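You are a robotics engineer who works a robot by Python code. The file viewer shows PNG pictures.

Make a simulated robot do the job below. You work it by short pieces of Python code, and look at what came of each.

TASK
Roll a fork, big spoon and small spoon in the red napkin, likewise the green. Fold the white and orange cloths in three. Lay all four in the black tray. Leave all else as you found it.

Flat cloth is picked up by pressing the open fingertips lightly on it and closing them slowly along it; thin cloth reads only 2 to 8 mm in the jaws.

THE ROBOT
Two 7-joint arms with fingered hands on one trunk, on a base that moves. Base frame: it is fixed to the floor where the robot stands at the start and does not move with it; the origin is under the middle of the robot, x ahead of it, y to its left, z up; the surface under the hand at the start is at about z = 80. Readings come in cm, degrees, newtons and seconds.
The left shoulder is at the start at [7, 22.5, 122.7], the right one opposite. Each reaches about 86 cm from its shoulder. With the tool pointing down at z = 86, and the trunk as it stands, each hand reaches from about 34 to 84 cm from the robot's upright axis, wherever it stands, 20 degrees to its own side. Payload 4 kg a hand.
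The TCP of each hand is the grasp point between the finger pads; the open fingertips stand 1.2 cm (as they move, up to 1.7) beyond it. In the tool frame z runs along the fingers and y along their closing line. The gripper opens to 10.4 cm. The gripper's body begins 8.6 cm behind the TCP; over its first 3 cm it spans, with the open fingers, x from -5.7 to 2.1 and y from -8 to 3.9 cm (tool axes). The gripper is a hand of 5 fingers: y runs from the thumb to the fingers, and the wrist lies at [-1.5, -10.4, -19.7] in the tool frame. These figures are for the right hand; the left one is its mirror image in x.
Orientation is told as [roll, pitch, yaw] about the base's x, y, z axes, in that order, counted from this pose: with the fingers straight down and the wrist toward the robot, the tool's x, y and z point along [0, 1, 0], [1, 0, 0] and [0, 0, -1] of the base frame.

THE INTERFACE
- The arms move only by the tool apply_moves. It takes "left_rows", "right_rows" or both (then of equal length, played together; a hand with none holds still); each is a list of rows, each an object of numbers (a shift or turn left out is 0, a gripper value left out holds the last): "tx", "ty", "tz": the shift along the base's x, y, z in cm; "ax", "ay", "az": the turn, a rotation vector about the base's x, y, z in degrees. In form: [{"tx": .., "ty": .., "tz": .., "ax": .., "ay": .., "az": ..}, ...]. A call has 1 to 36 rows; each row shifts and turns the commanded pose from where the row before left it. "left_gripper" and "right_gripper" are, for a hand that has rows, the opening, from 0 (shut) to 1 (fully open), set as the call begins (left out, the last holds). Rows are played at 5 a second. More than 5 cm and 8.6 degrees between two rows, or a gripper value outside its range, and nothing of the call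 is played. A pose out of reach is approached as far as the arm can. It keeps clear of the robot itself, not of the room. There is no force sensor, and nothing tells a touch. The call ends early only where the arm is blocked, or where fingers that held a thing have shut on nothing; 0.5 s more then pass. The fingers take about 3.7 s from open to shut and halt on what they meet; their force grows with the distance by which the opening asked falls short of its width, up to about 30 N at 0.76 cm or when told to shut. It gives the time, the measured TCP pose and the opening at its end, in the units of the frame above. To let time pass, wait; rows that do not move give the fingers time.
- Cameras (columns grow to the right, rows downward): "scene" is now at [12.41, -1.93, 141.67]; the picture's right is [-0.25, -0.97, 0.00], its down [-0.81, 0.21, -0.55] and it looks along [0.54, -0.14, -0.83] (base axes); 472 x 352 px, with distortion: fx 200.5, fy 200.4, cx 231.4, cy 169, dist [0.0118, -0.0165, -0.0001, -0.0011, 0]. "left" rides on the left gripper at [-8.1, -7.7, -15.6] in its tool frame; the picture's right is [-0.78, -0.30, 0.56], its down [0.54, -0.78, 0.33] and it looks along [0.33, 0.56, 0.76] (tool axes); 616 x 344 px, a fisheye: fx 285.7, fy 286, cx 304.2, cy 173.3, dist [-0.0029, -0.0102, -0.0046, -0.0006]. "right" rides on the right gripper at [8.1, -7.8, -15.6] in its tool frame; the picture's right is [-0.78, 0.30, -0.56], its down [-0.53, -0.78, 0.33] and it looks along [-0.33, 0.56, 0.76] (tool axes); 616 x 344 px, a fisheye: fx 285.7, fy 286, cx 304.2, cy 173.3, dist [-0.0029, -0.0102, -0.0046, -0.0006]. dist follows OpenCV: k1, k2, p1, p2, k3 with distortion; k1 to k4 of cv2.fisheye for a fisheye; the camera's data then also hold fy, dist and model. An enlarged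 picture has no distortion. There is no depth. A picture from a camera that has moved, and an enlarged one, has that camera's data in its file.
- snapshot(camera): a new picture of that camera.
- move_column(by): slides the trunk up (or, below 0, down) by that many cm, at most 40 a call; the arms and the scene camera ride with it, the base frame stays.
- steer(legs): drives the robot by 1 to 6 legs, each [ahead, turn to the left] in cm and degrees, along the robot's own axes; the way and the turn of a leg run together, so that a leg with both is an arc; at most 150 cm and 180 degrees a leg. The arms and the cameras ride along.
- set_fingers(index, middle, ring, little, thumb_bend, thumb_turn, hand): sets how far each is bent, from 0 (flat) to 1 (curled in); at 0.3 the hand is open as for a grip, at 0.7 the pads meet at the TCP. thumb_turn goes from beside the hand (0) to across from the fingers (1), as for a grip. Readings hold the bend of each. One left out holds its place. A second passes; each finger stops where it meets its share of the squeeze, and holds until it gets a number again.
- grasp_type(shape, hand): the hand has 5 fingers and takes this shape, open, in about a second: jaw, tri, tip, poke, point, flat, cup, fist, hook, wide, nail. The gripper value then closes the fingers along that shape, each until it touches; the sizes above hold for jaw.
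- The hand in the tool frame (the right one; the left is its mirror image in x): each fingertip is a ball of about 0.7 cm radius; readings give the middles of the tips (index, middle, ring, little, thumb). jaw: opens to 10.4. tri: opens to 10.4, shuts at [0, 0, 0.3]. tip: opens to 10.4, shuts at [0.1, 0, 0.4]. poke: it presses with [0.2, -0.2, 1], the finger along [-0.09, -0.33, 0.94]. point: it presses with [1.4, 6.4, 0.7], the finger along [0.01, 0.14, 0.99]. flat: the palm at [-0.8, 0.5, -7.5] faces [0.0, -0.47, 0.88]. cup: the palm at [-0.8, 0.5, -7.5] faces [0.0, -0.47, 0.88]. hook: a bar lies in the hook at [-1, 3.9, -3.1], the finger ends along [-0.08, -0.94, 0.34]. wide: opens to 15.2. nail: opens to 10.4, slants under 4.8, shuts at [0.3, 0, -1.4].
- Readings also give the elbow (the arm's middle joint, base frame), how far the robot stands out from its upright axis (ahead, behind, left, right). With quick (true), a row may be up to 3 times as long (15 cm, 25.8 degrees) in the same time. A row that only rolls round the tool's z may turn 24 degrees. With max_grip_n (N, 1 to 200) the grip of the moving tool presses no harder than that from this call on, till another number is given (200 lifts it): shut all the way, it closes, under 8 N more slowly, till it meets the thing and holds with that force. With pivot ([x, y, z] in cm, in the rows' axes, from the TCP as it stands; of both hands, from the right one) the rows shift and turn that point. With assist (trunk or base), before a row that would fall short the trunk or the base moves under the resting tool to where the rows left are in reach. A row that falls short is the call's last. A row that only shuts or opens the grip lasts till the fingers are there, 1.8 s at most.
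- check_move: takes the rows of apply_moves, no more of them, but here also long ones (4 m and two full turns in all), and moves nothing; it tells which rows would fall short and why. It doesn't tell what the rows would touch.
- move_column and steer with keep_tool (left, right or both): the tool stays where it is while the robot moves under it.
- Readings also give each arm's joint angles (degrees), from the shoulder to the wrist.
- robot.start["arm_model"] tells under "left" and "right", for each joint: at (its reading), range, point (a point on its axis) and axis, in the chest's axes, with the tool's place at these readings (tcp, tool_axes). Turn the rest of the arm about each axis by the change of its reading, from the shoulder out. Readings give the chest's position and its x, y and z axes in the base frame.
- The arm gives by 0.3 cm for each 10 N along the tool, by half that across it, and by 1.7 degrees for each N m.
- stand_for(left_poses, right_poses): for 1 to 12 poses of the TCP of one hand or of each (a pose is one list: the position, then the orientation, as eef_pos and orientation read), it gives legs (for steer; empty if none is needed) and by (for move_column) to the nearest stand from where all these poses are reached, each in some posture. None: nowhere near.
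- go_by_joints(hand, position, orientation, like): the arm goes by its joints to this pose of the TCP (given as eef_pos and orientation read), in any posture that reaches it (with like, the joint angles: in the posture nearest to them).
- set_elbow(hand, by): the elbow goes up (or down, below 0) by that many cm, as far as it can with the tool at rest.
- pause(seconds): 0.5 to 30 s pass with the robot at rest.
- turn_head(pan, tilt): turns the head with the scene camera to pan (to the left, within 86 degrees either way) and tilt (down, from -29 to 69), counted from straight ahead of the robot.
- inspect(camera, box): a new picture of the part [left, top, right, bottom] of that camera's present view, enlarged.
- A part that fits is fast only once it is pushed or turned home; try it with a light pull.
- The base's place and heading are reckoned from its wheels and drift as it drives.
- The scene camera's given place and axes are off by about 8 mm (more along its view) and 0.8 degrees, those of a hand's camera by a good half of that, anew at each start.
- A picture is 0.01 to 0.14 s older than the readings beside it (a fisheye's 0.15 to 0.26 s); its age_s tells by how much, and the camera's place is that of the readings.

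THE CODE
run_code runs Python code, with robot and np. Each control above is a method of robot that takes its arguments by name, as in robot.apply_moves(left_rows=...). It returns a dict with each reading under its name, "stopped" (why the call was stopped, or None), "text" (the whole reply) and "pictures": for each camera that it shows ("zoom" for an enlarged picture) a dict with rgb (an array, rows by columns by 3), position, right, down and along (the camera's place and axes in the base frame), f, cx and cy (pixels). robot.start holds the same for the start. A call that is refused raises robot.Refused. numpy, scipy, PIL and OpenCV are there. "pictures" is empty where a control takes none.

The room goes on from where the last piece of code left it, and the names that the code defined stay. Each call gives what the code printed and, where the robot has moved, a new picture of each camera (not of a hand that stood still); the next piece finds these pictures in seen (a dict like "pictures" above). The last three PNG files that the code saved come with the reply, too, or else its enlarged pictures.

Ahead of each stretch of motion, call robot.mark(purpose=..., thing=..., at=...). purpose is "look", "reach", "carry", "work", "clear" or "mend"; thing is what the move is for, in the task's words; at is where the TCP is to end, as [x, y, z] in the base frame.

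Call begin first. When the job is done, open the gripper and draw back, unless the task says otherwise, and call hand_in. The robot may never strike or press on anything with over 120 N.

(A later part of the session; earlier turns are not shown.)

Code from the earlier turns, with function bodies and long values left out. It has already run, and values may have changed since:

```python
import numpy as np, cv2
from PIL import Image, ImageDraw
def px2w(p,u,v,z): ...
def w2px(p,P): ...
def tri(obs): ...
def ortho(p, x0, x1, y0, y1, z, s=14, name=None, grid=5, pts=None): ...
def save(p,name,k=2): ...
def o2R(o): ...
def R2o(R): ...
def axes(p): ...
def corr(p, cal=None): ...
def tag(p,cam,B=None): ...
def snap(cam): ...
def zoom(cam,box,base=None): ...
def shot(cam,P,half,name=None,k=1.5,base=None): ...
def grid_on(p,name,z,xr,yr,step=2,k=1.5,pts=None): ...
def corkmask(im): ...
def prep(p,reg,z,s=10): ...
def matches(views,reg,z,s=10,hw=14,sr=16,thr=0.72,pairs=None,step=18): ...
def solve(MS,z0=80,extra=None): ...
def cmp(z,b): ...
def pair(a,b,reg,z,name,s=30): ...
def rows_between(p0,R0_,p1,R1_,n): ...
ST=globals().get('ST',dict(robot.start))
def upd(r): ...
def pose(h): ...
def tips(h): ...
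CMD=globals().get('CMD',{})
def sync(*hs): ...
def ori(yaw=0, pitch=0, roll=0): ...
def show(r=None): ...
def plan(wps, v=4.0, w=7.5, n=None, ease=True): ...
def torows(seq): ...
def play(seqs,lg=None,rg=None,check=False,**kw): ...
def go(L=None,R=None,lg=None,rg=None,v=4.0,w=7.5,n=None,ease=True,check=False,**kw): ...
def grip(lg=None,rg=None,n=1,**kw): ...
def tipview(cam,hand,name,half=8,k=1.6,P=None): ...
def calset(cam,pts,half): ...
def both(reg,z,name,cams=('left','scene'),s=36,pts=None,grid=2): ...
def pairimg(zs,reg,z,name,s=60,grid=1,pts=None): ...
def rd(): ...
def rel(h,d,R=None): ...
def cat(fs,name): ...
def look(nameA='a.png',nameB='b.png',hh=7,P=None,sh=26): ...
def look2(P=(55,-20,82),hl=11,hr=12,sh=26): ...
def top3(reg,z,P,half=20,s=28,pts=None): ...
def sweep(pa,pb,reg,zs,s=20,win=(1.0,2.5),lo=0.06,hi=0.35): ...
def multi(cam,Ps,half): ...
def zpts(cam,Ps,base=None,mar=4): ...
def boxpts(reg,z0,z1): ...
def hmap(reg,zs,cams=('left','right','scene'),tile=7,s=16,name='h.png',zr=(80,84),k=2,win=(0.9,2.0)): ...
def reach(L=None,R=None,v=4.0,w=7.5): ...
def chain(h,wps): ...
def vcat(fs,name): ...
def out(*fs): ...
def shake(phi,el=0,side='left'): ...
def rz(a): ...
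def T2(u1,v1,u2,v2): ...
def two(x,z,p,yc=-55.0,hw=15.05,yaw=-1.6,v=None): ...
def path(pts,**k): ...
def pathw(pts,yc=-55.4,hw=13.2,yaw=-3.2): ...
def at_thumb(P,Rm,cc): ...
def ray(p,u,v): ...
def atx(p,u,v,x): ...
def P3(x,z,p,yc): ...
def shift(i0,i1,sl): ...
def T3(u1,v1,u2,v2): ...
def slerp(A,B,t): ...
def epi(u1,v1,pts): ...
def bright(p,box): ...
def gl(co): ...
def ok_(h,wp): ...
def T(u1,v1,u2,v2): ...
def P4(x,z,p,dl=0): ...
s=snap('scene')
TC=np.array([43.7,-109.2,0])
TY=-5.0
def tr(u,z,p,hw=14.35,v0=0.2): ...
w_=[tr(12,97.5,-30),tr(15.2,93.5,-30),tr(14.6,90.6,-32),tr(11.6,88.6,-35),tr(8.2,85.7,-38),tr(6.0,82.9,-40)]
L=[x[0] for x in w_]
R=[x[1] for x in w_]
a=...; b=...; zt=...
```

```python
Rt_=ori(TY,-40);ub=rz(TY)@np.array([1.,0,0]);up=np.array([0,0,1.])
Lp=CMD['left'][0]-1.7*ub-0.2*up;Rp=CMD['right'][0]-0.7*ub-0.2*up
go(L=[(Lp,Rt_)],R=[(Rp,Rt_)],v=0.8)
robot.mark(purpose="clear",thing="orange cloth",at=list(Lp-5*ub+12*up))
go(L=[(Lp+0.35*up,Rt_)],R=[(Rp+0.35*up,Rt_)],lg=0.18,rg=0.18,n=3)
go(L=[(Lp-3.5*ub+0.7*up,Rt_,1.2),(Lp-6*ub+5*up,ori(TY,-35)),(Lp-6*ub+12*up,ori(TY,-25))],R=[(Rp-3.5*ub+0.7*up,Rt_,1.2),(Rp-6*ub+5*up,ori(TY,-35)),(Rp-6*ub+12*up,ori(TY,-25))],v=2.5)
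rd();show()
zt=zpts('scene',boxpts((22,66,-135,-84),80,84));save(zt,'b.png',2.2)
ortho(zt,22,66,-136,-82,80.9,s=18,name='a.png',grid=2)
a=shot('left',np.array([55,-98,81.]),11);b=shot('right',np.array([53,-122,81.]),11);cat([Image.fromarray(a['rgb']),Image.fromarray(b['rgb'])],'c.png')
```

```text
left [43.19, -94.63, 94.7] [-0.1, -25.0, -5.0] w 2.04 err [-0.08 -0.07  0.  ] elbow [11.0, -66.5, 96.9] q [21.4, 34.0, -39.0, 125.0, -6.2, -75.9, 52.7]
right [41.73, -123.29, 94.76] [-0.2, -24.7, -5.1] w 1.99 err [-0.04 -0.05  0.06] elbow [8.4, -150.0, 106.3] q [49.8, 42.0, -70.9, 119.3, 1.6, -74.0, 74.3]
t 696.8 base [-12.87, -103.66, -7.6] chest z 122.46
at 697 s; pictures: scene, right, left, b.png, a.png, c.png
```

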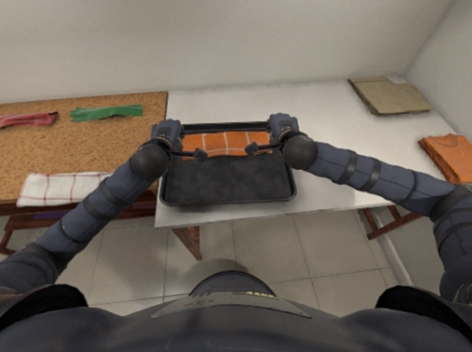

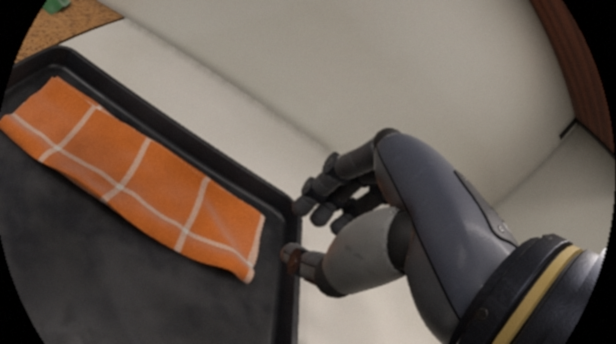

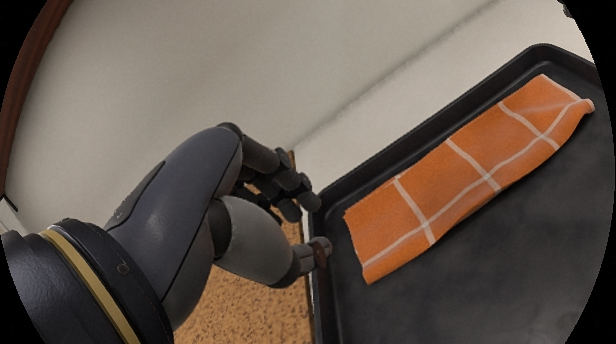

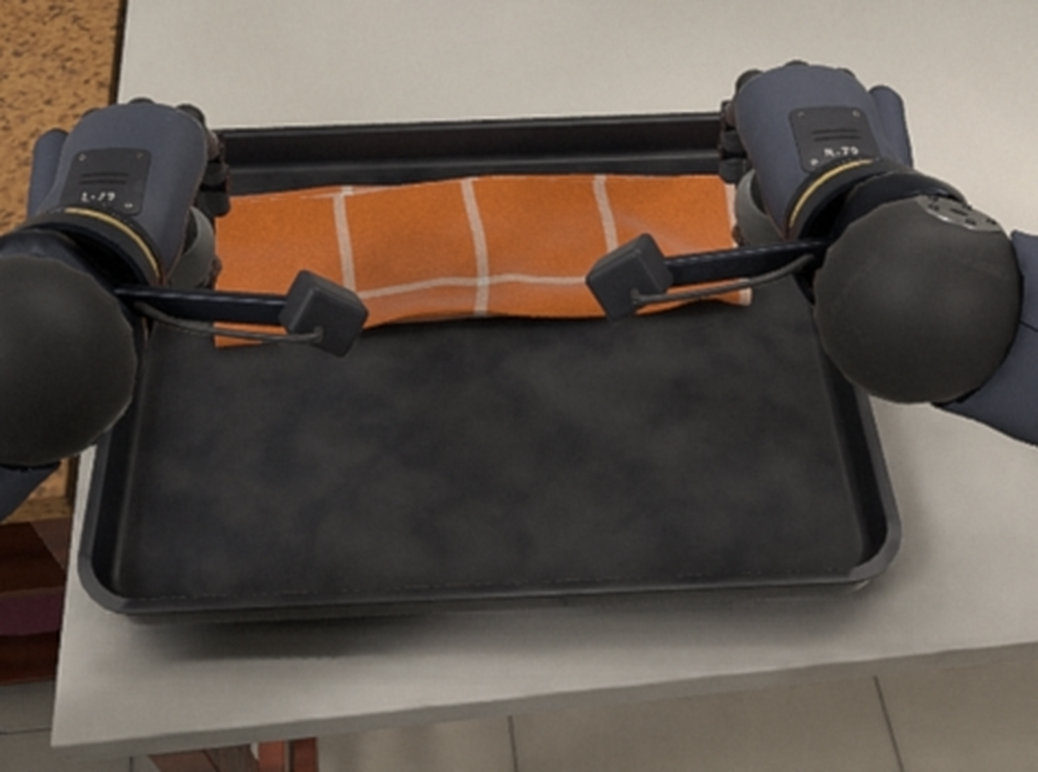

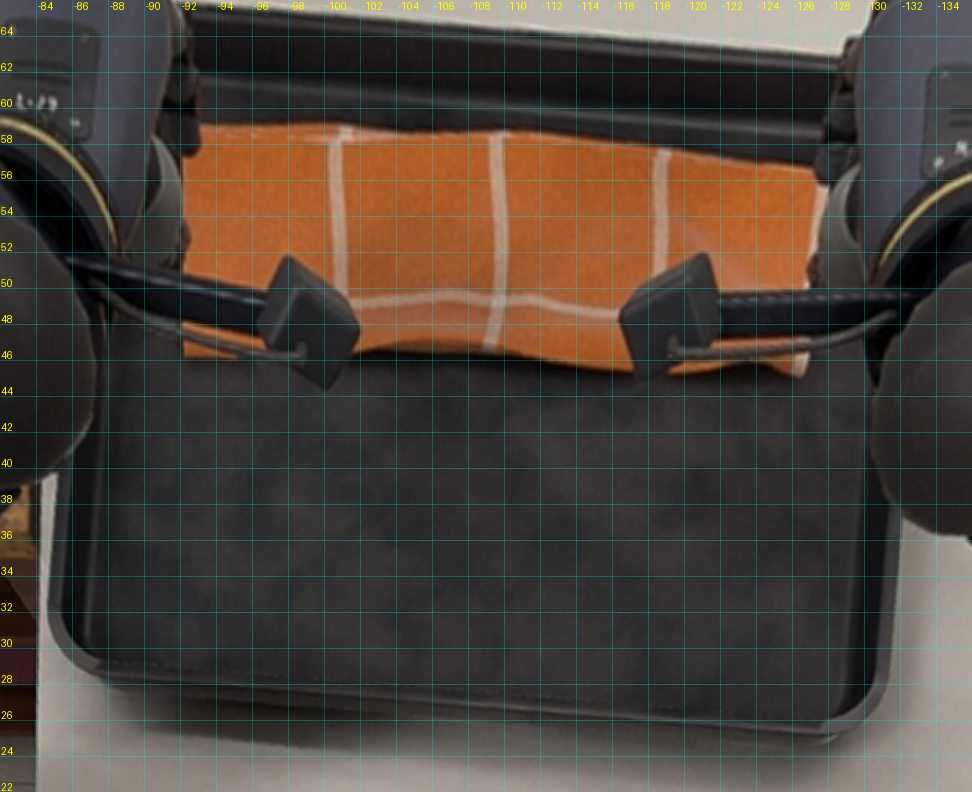

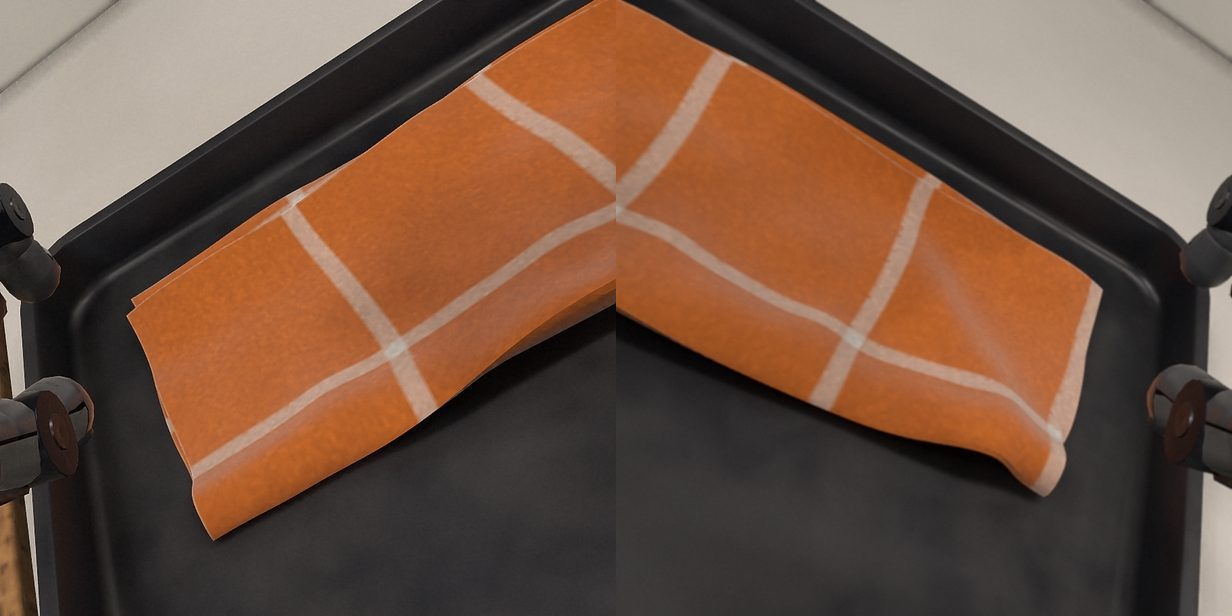

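```python
s=snap('scene');z1=zpts('scene',boxpts((30,50,-80,-32),78,83),s)
ortho(z1,28,52,-84,-30,80.3,s=16,name='a.png',grid=2)
robot.mark(purpose="reach",thing="white cloth",at=[37,-41,80])
upd(robot.steer(legs=[[0,95.3],[49.5,0],[0,-89]]));sync();show()
s=snap('scene');z1=zpts('scene',boxpts((30,50,-80,-32),78,83),s);save(z1,'b.png',2.2)
ortho(z1,28,52,-84,-30,80.1,s=18,name='c.png',grid=2)
```

```text
left [44.25, -39.18, 94.67] [0.0, -24.9, 1.8] w 2.04 err [0. 0. 0.] elbow [9.0, -15.1, 96.8] q [21.4, 33.8, -39.0, 124.9, -6.2, -76.0, 52.5]
right [46.19, -67.77, 94.69] [-0.2, -24.8, 1.7] w 1.99 err [0. 0. 0.] elbow [16.2, -98.2, 106.2] q [49.6, 41.9, -70.8, 119.2, 1.4, -73.9, 74.2]
t 707.9 base [-10.18, -54.78, -0.5] chest z 122.46
at 708 s; pictures: scene, right, left, a.png, b.png, c.png
```

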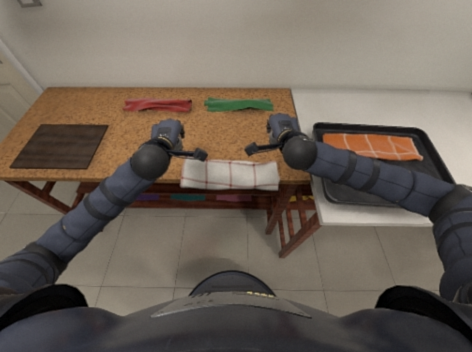

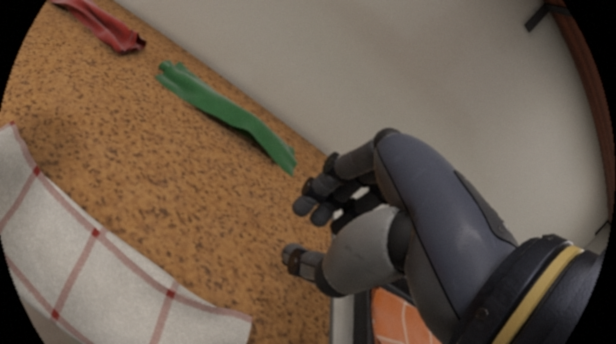

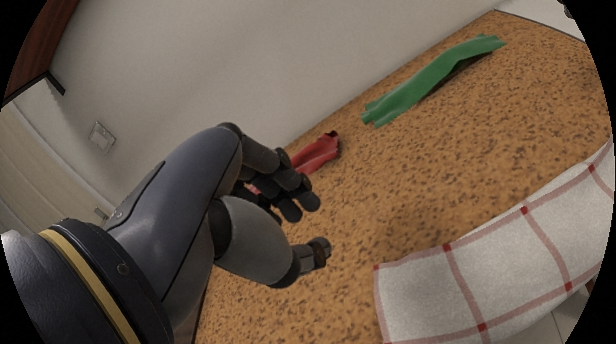

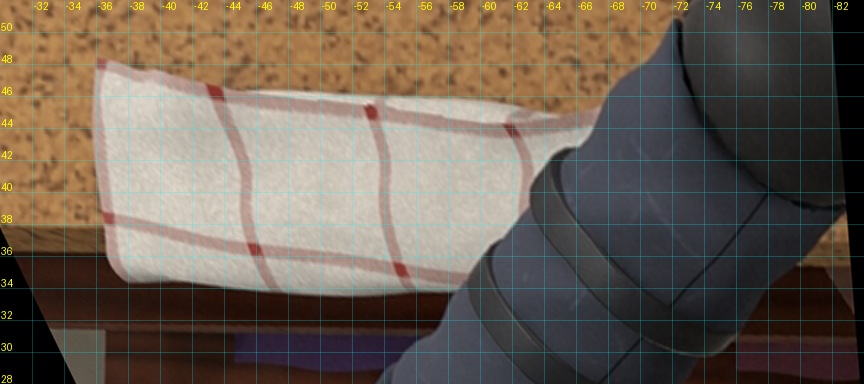

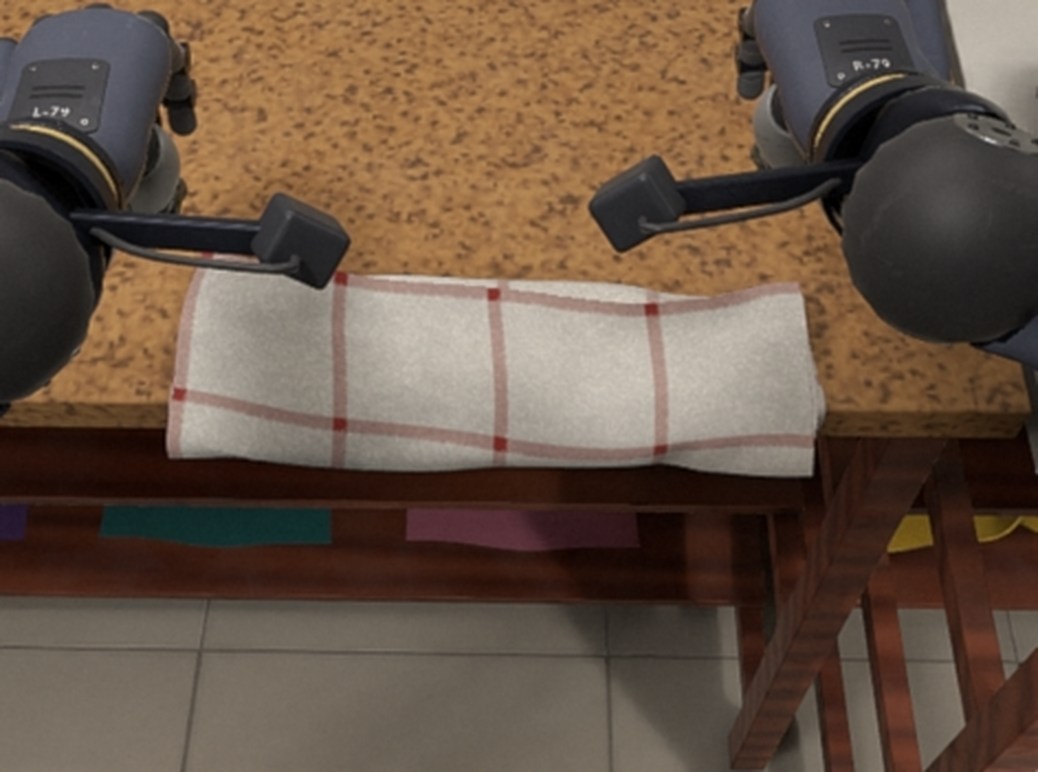

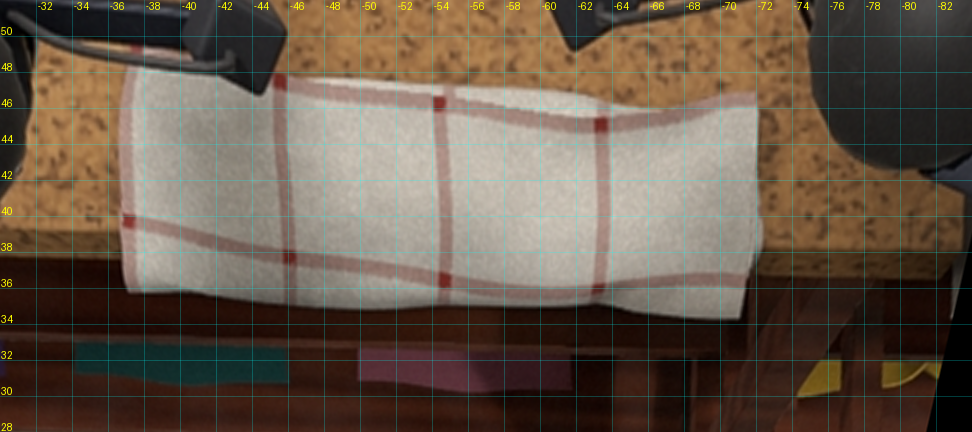

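```python
Rh=ori(-1.2,-78);cc=6.6
L=[(np.array([37.5,-40,87.]),ori(-1.2,-52)),(np.array([33.8,-40.2,82.]),ori(-1.2,-72)),(at_thumb([33.5,-40.2,75.8],Rh,cc),Rh)]
R=[(np.array([37,-68,87.]),ori(-1.2,-52)),(np.array([32.9,-68.2,82.]),ori(-1.2,-72)),(at_thumb([32.6,-68.2,75.4],Rh,cc),Rh)]
if reach(L=L,R=R):
    go(L=L,R=R,lg=0.5,rg=0.5,v=3)
    rd();show()
    a=shot('left',pose('left')[0]+[3,-1,0],8,'a.png');b=shot('right',pose('right')[0]+[3,1,0],8,'c.png')
```

```text
9 rows ok
left [33.84, -40.16, 79.11] [-0.4, -78.1, -0.8] w 5.12 err [-0.05  0.05  0.02] elbow [-3.7, -19.7, 91.9] q [-3.9, 25.3, -53.9, 78.3, -121.4, -75.2, 139.8]
right [33.0, -68.29, 78.58] [-1.0, -77.9, 0.0] w 5.17 err [ 0.01 -0.08 -0.11] elbow [5.0, -91.2, 93.7] q [17.0, 28.1, -90.6, 76.4, -95.7, -95.9, 131.0]
t 710.7 base [-10.18, -54.78, -0.5] chest z 122.48
at 711 s; pictures: scene, right, left, a.png, c.png
```

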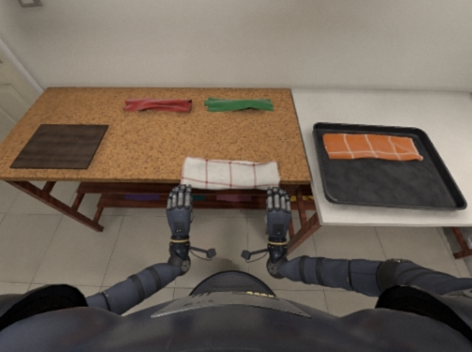

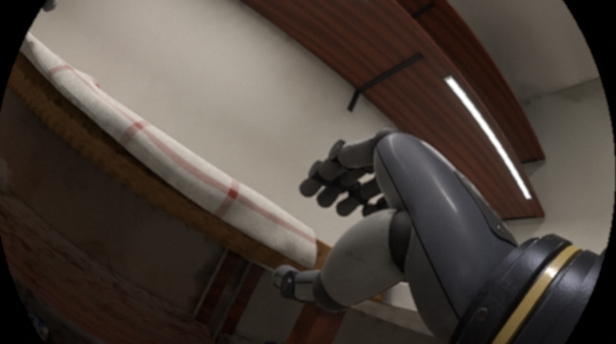

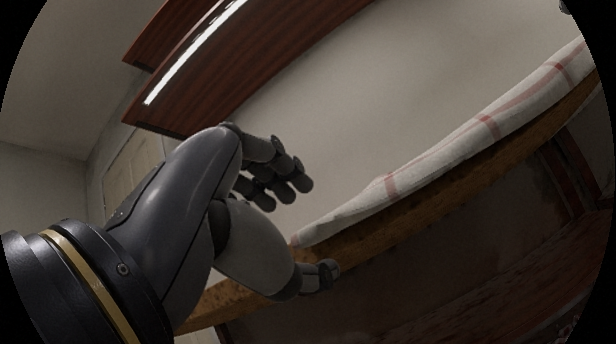

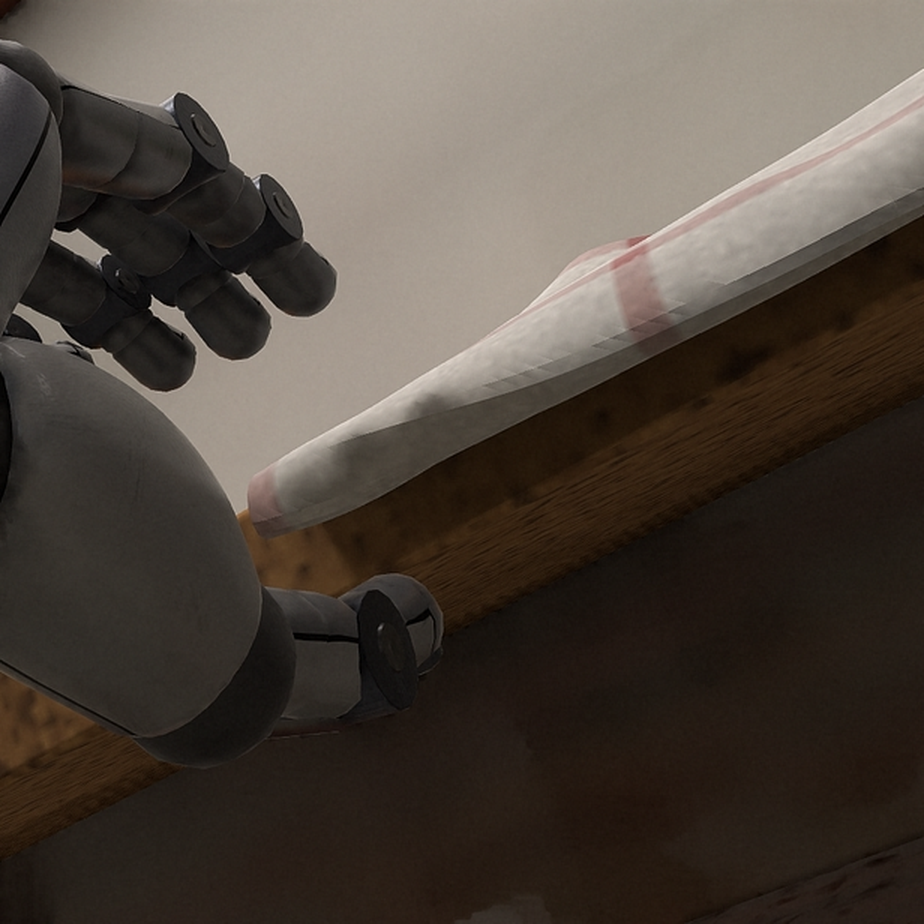

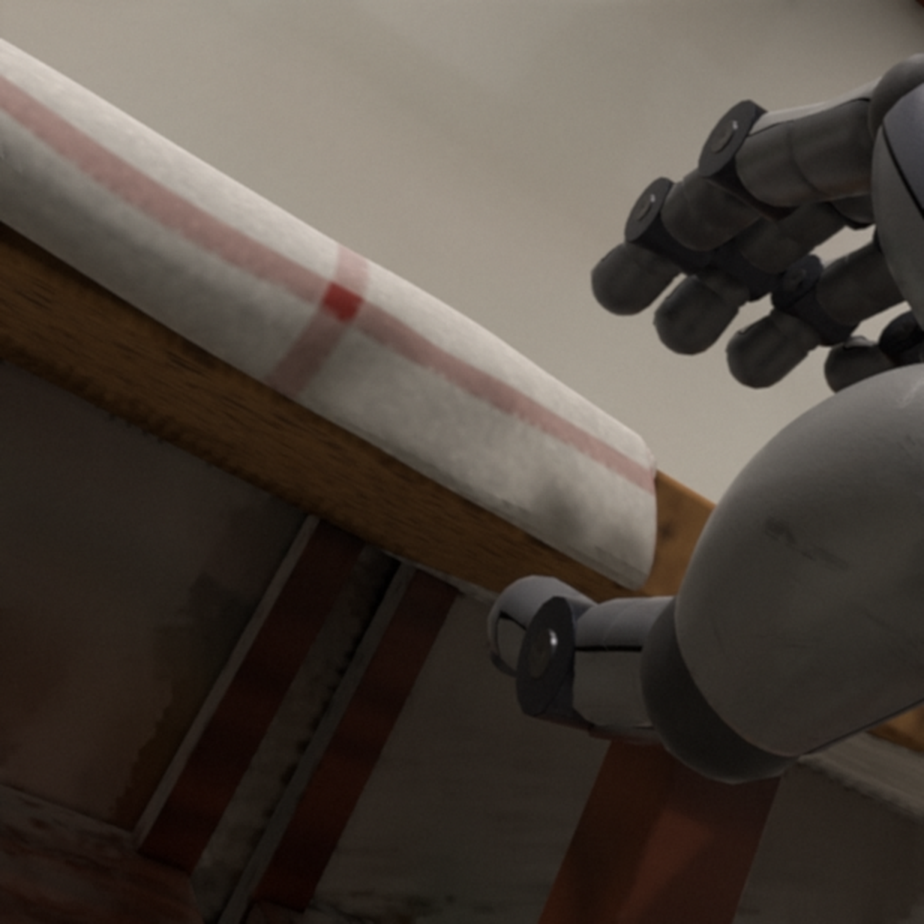

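```python
print('Rx',tri([(z1,660/2.2,451/2.2),(b,342/1.5,302/1.5)]),'Rcorner',tri([(z1,812/2.2,474/2.2),(b,652/1.5,570/1.5)]),'Lcorner',tri([(z1,169/2.2,457/2.2),(a,249/1.5,510/1.5)]))
for x in (35.5,36.5,37.5): print(x,[atx(a,u/1.5,v/1.5,x) for u,v in [(270,537),(380,495),(440,463)]],[atx(b,u/1.5,v/1.5,x) for u,v in [(638,589),(520,528),(400,460)]])
print(px2w(z1,100/2.2,404/2.2,80.08),px2w(z1,860/2.2,411/2.2,80.08))
```

```text
Rx (array([ 36.42649445, -63.44613725,  78.99191135]), array([0.06, 0.06])) Rcorner (array([ 35.77845669, -71.88062546,  77.34268109]), array([0.07, 0.07])) Lcorner (array([ 36.25576673, -36.91320845,  79.18973882]), array([0.01, 0.01]))
35.5 [array([ 35.5 , -37.51,  78.35]), array([ 35.5 , -40.02,  78.  ]), array([ 35.5 , -41.38,  77.97])] [array([ 35.5 , -71.65,  76.83]), array([ 35.5 , -68.61,  76.77]), array([ 35.5 , -65.77,  76.81])]
36.5 [array([ 36.5 , -36.98,  78.53]), array([ 36.5 , -39.62,  78.17]), array([ 36.5 , -41.05,  78.14])] [array([ 36.5 , -72.27,  76.94]), array([ 36.5 , -69.08,  76.88]), array([ 36.5 , -66.09,  76.92])]
37.5 [array([ 37.5 , -36.44,  78.72]), array([ 37.5 , -39.21,  78.34]), array([ 37.5 , -40.71,  78.3 ])] [array([ 37.5 , -72.9 ,  77.06]), array([ 37.5 , -69.55,  76.99]), array([ 37.5 , -66.42,  77.03])]
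[ 39.09270655 -32.97969843  80.08      ] [ 38.17628177 -74.23196194  80.08      ]
at 711 s; pictures: none, as the robot has not moved
```

```python
offL=np.array([33.5,-40.2,75.8])-tips('left')[4];offR=np.array([32.6,-68.2,75.4])-tips('right')[4];print(offL,offR)
Lt=[(37.8,76.6),(37.9,77.6),(37.7,78.3),(37.4,79.0),(37.5,79.4),(37.9,79.6)]
Rt=[(37.25,75.7),(37.25,76.5),(36.6,77.4),(36.0,78.5),(36.1,79.3),(37.0,79.5)]
Lh=[(at_thumb(np.array([x,-40.2,z])+offL,Rh,cc),Rh) for x,z in Lt];Rr=[(at_thumb(np.array([x,-68.3,z])+offR,Rh,cc),Rh) for x,z in Rt]
Lh[0]+=(1.5,);Rr[0]+=(1.5,)
go(L=Lh,R=Rr,v=0.7)
rd();show();print(tips('left')[4].round(2),tips('right')[4].round(2))
a=shot('left',pose('left')[0]+[0,-1,-1],6);b=shot('right',pose('right')[0]+[0,1,-1],6);cat([Image.fromarray(a['rgb']),Image.fromarray(b['rgb'])],'c.png')
z1=zpts('scene',boxpts((30,52,-80,-30),76,84));save(z1,'b.png',2.2)
```

```text
[ 0.04343283 -0.06312132  0.06337289] [-0.05092512  0.06663648  0.26332701]
left [38.31, -40.23, 82.99] [-0.3, -78.1, -0.9] w 5.12 err [-0.03  0.04  0.04] elbow [-1.8, -18.8, 92.3] q [-0.4, 26.8, -51.7, 84.5, -117.2, -68.1, 135.7]
right [37.34, -68.27, 83.0] [-0.9, -77.9, -0.2] w 5.17 err [-0.   -0.03 -0.05] elbow [7.3, -92.9, 95.4] q [22.2, 31.3, -88.9, 84.4, -92.2, -90.6, 126.6]
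t 713.6 base [-10.18, -54.78, -0.5] chest z 122.46
[ 37.93 -40.21  79.62] [ 36.99 -68.24  79.56]
at 714 s; pictures: scene, right, left, c.png, b.png
```

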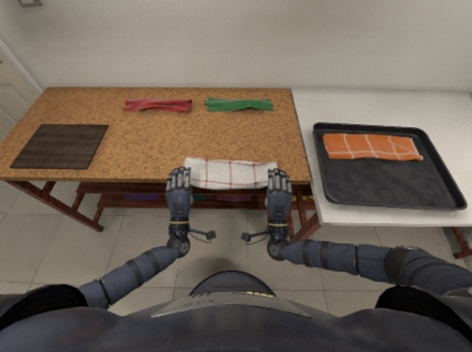

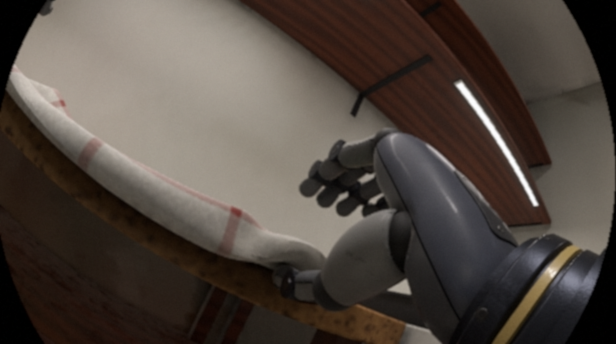

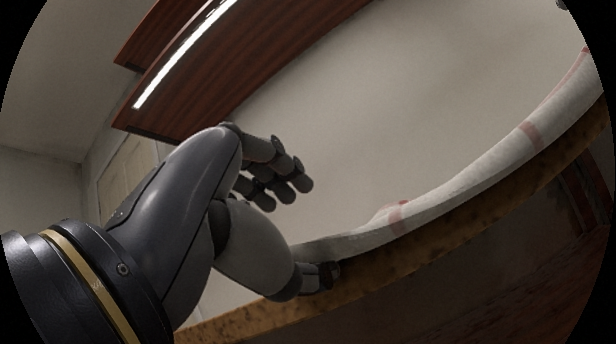

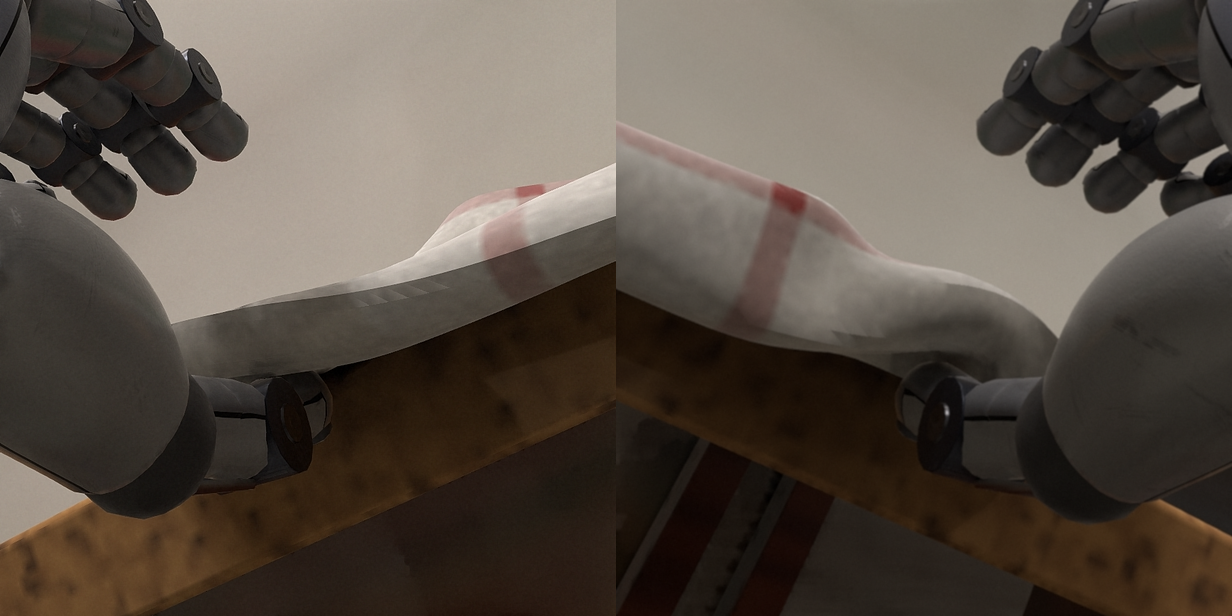

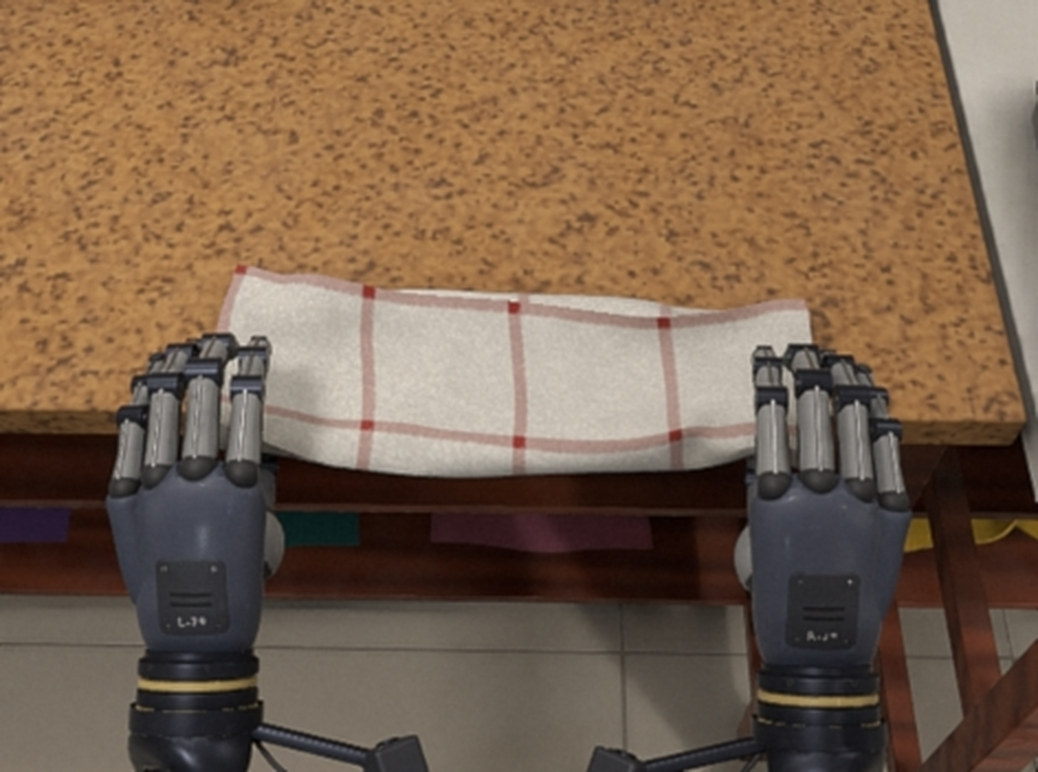

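```python
d=np.array([-0.45,0,-2.2])
go(L=[(CMD['left'][0]+d,Rh)],R=[(CMD['right'][0]+d,Rh)],lg=0,rg=0,n=9,ease=False,max_grip_n=14)
g=[ST[h+'_fingertips'][0][1]-ST[h+'_fingertips'][4][1] for h in ('left','right')];print(g)
if min(g)>0.9:
    L,R=path([(39.0,85.5,-62),(43.5,90.0,-45),(46,98.5,-30)],yc=-54.3,hw=14.3,yaw=-1.8)
    robot.mark(purpose="carry",thing="white cloth",at=list(L[-1][0]))
    go(L=L,R=R,v=1.6,w=6)
    upd(robot.pause(seconds=0.5))
show();print(ST['left_fingertips'],ST['right_fingertips'])
a=shot('left',pose('left')[0]+[0,-5,-5],11);b=shot('right',pose('right')[0]+[0,5,-5],11);cat([Image.fromarray(a['rgb']),Image.fromarray(b['rgb'])],'c.png')
z1=shot('scene',np.array([46,-54,92.]),22,'b.png',2.2)
```

```text
[1.73, 1.26]
left [46.43, -40.04, 98.5] [0.0, -30.0, -1.9] w 0.0 err [-0.02 -0.03  0.  ] elbow [10.5, -15.5, 97.4] q [24.5, 33.1, -37.2, 124.6, -4.5, -72.2, 48.8]
right [45.55, -68.57, 98.41] [0.0, -30.1, -1.9] w 0.0 err [-0.    0.02 -0.09] elbow [15.9, -98.3, 105.9] q [48.3, 42.1, -67.8, 124.3, -3.8, -80.1, 74.8]
t 720.2 base [-10.18, -54.78, -0.5] chest z 122.49
[[-0.78, 0.6, 0.44], [1.2, 0.08, 0.55], [2.85, -0.1, -0.01], [4.1, 0.22, -1.14], [-0.12, -0.73, 0.36]] [[0.68, 0.49, 0.5], [-1.02, 0.38, 0.36], [-2.81, 0.03, 0.12], [-4.14, 0.16, -1.15], [0.07, -0.69, 0.3]]
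at 720 s; pictures: scene, right, left, c.png, b.png
```

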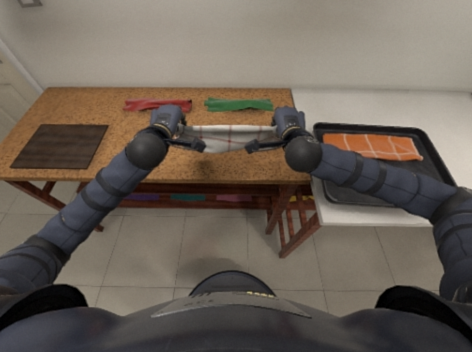

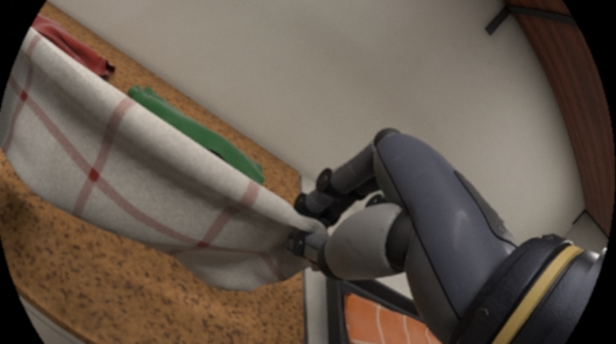

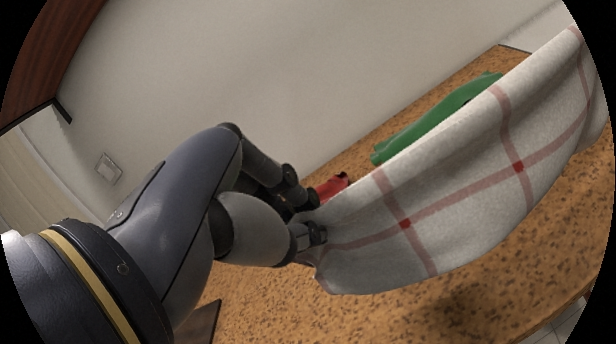

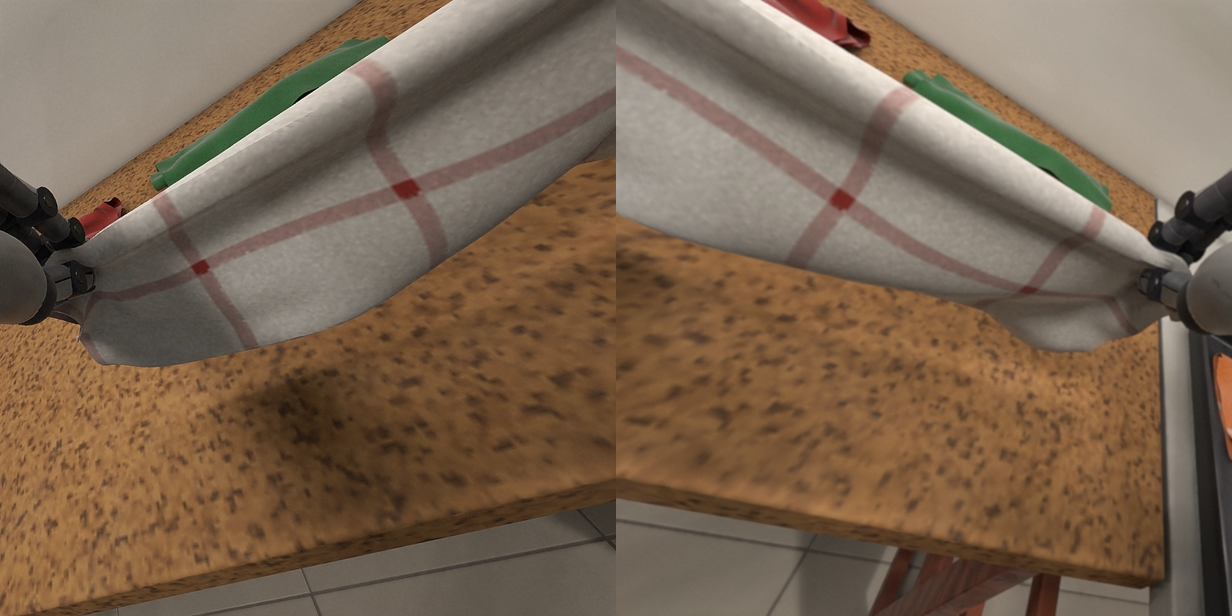

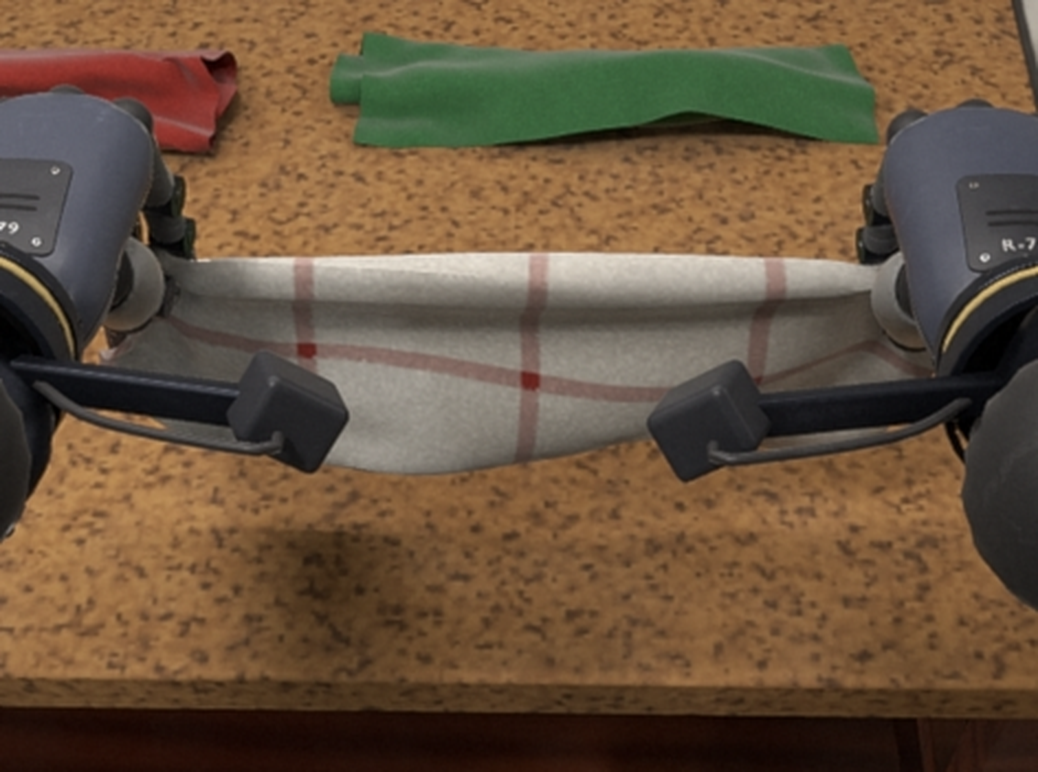

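```python
print('bot c',tri([(a,437,265),(b,795-616,262)]),'x c',tri([(a,406,189),(b,841-616,200)]),'top c',tri([(a,358,66),(b,912-616,92)]))
print('x l',tri([(a,201,267),(z1,307/2.2,350/2.2)]))
zz=zpts('scene',boxpts((22,66,-135,-84),80,84));save(zz,'b.png',2.2)
a=shot('left',np.array([46,-41,91.]),8,'a.png',1.3);b=shot('right',np.array([45.5,-67,91.]),8,'c.png',1.3)
```

```text
bot c (array([ 44.02700653, -54.01447247,  89.71796061]), array([0.11, 0.11])) x c (array([ 44.84347299, -54.44034571,  93.73235225]), array([0.01, 0.01])) top c (array([ 45.70185999, -54.89524682,  99.69599303]), array([0.06, 0.06]))
x l (array([ 46.15374217, -45.37467266,  94.25256119]), array([0.01, 0.01]))
at 720 s; pictures: b.png, a.png, c.png
```

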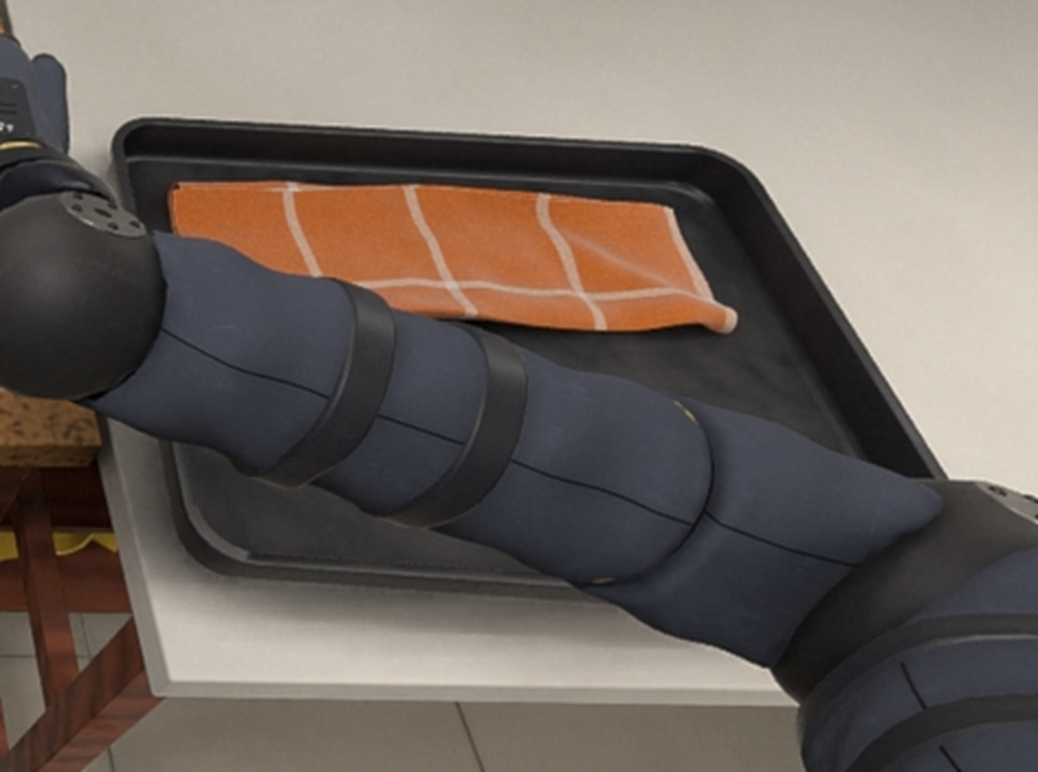

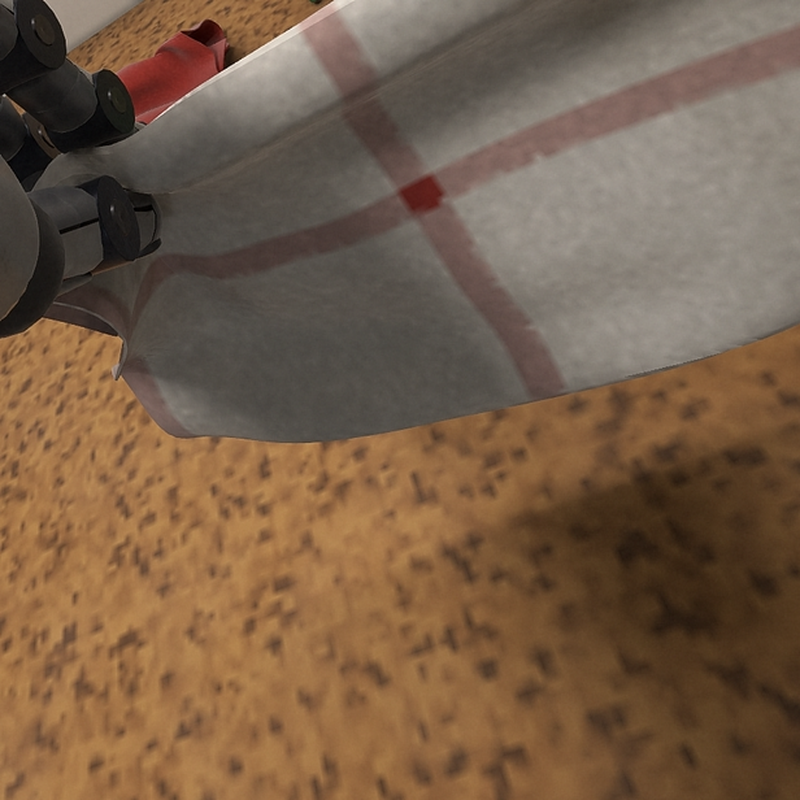

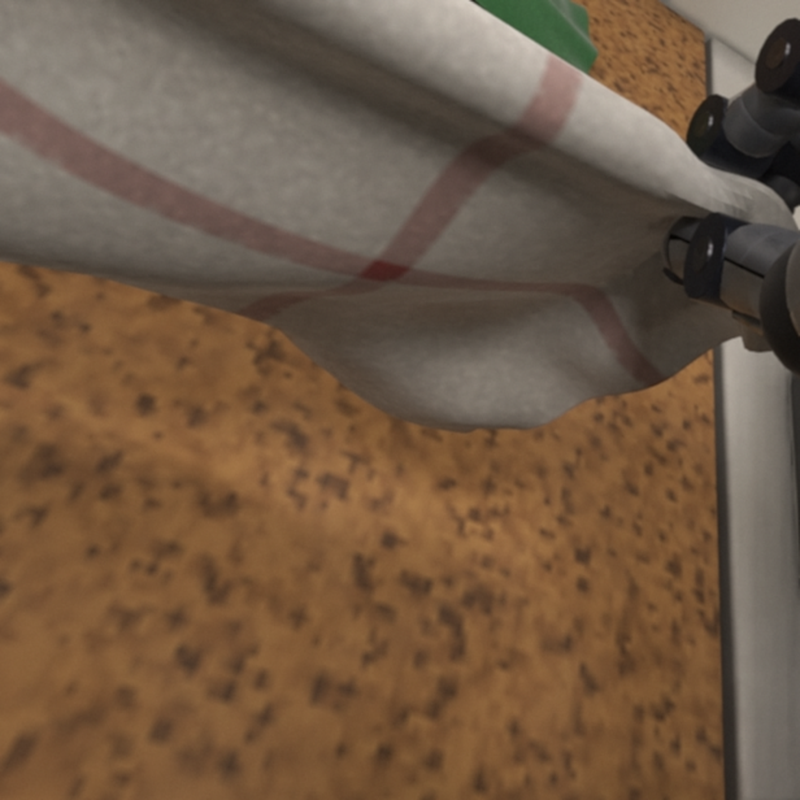

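```python
print([px2w(zz,u/2.2,v/2.2,83.2).round(1) for u,v in [(150,117),(700,146),(250,562)]])
robot.mark(purpose="carry",thing="white cloth",at=[47,-95,98.5])
upd(robot.steer(legs=[[0,-90.0],[49.5,0],[0,86.5]]));sync();show()
s=snap('scene');zt=zpts('scene',boxpts((20,68,-138,-82),80,84),s);save(zt,'b.png',2.2)
ortho(zt,20,70,-140,-80,83.2,s=17,name='a.png',grid=2)
a=shot('left',pose('left')[0]+[0,-5,-10],16);b=shot('right',pose('right')[0]+[0,5,-10],16);cat([Image.fromarray(a['rgb']),Image.fromarray(b['rgb'])],'c.png')
```

```text
[array([ 64.2, -92.1,  83.2]), array([  60.7, -131.1,   83.2]), array([ 28.4, -88.7,  83.2])]
left [48.25, -92.26, 98.55] [-0.1, -30.0, -4.3] w 0.0 err [0. 0. 0.] elbow [13.3, -66.2, 97.4] q [24.4, 33.2, -37.0, 124.8, -4.3, -72.2, 48.7]
right [46.22, -120.8, 98.51] [0.0, -30.1, -3.8] w 0.0 err [0. 0. 0.] elbow [15.2, -149.4, 106.0] q [48.2, 42.3, -67.5, 124.5, -3.4, -79.6, 74.5]
t 730.6 base [-9.15, -104.51, -3.3] chest z 122.49
at 731 s; pictures: scene, right, left, b.png, a.png, c.png
```

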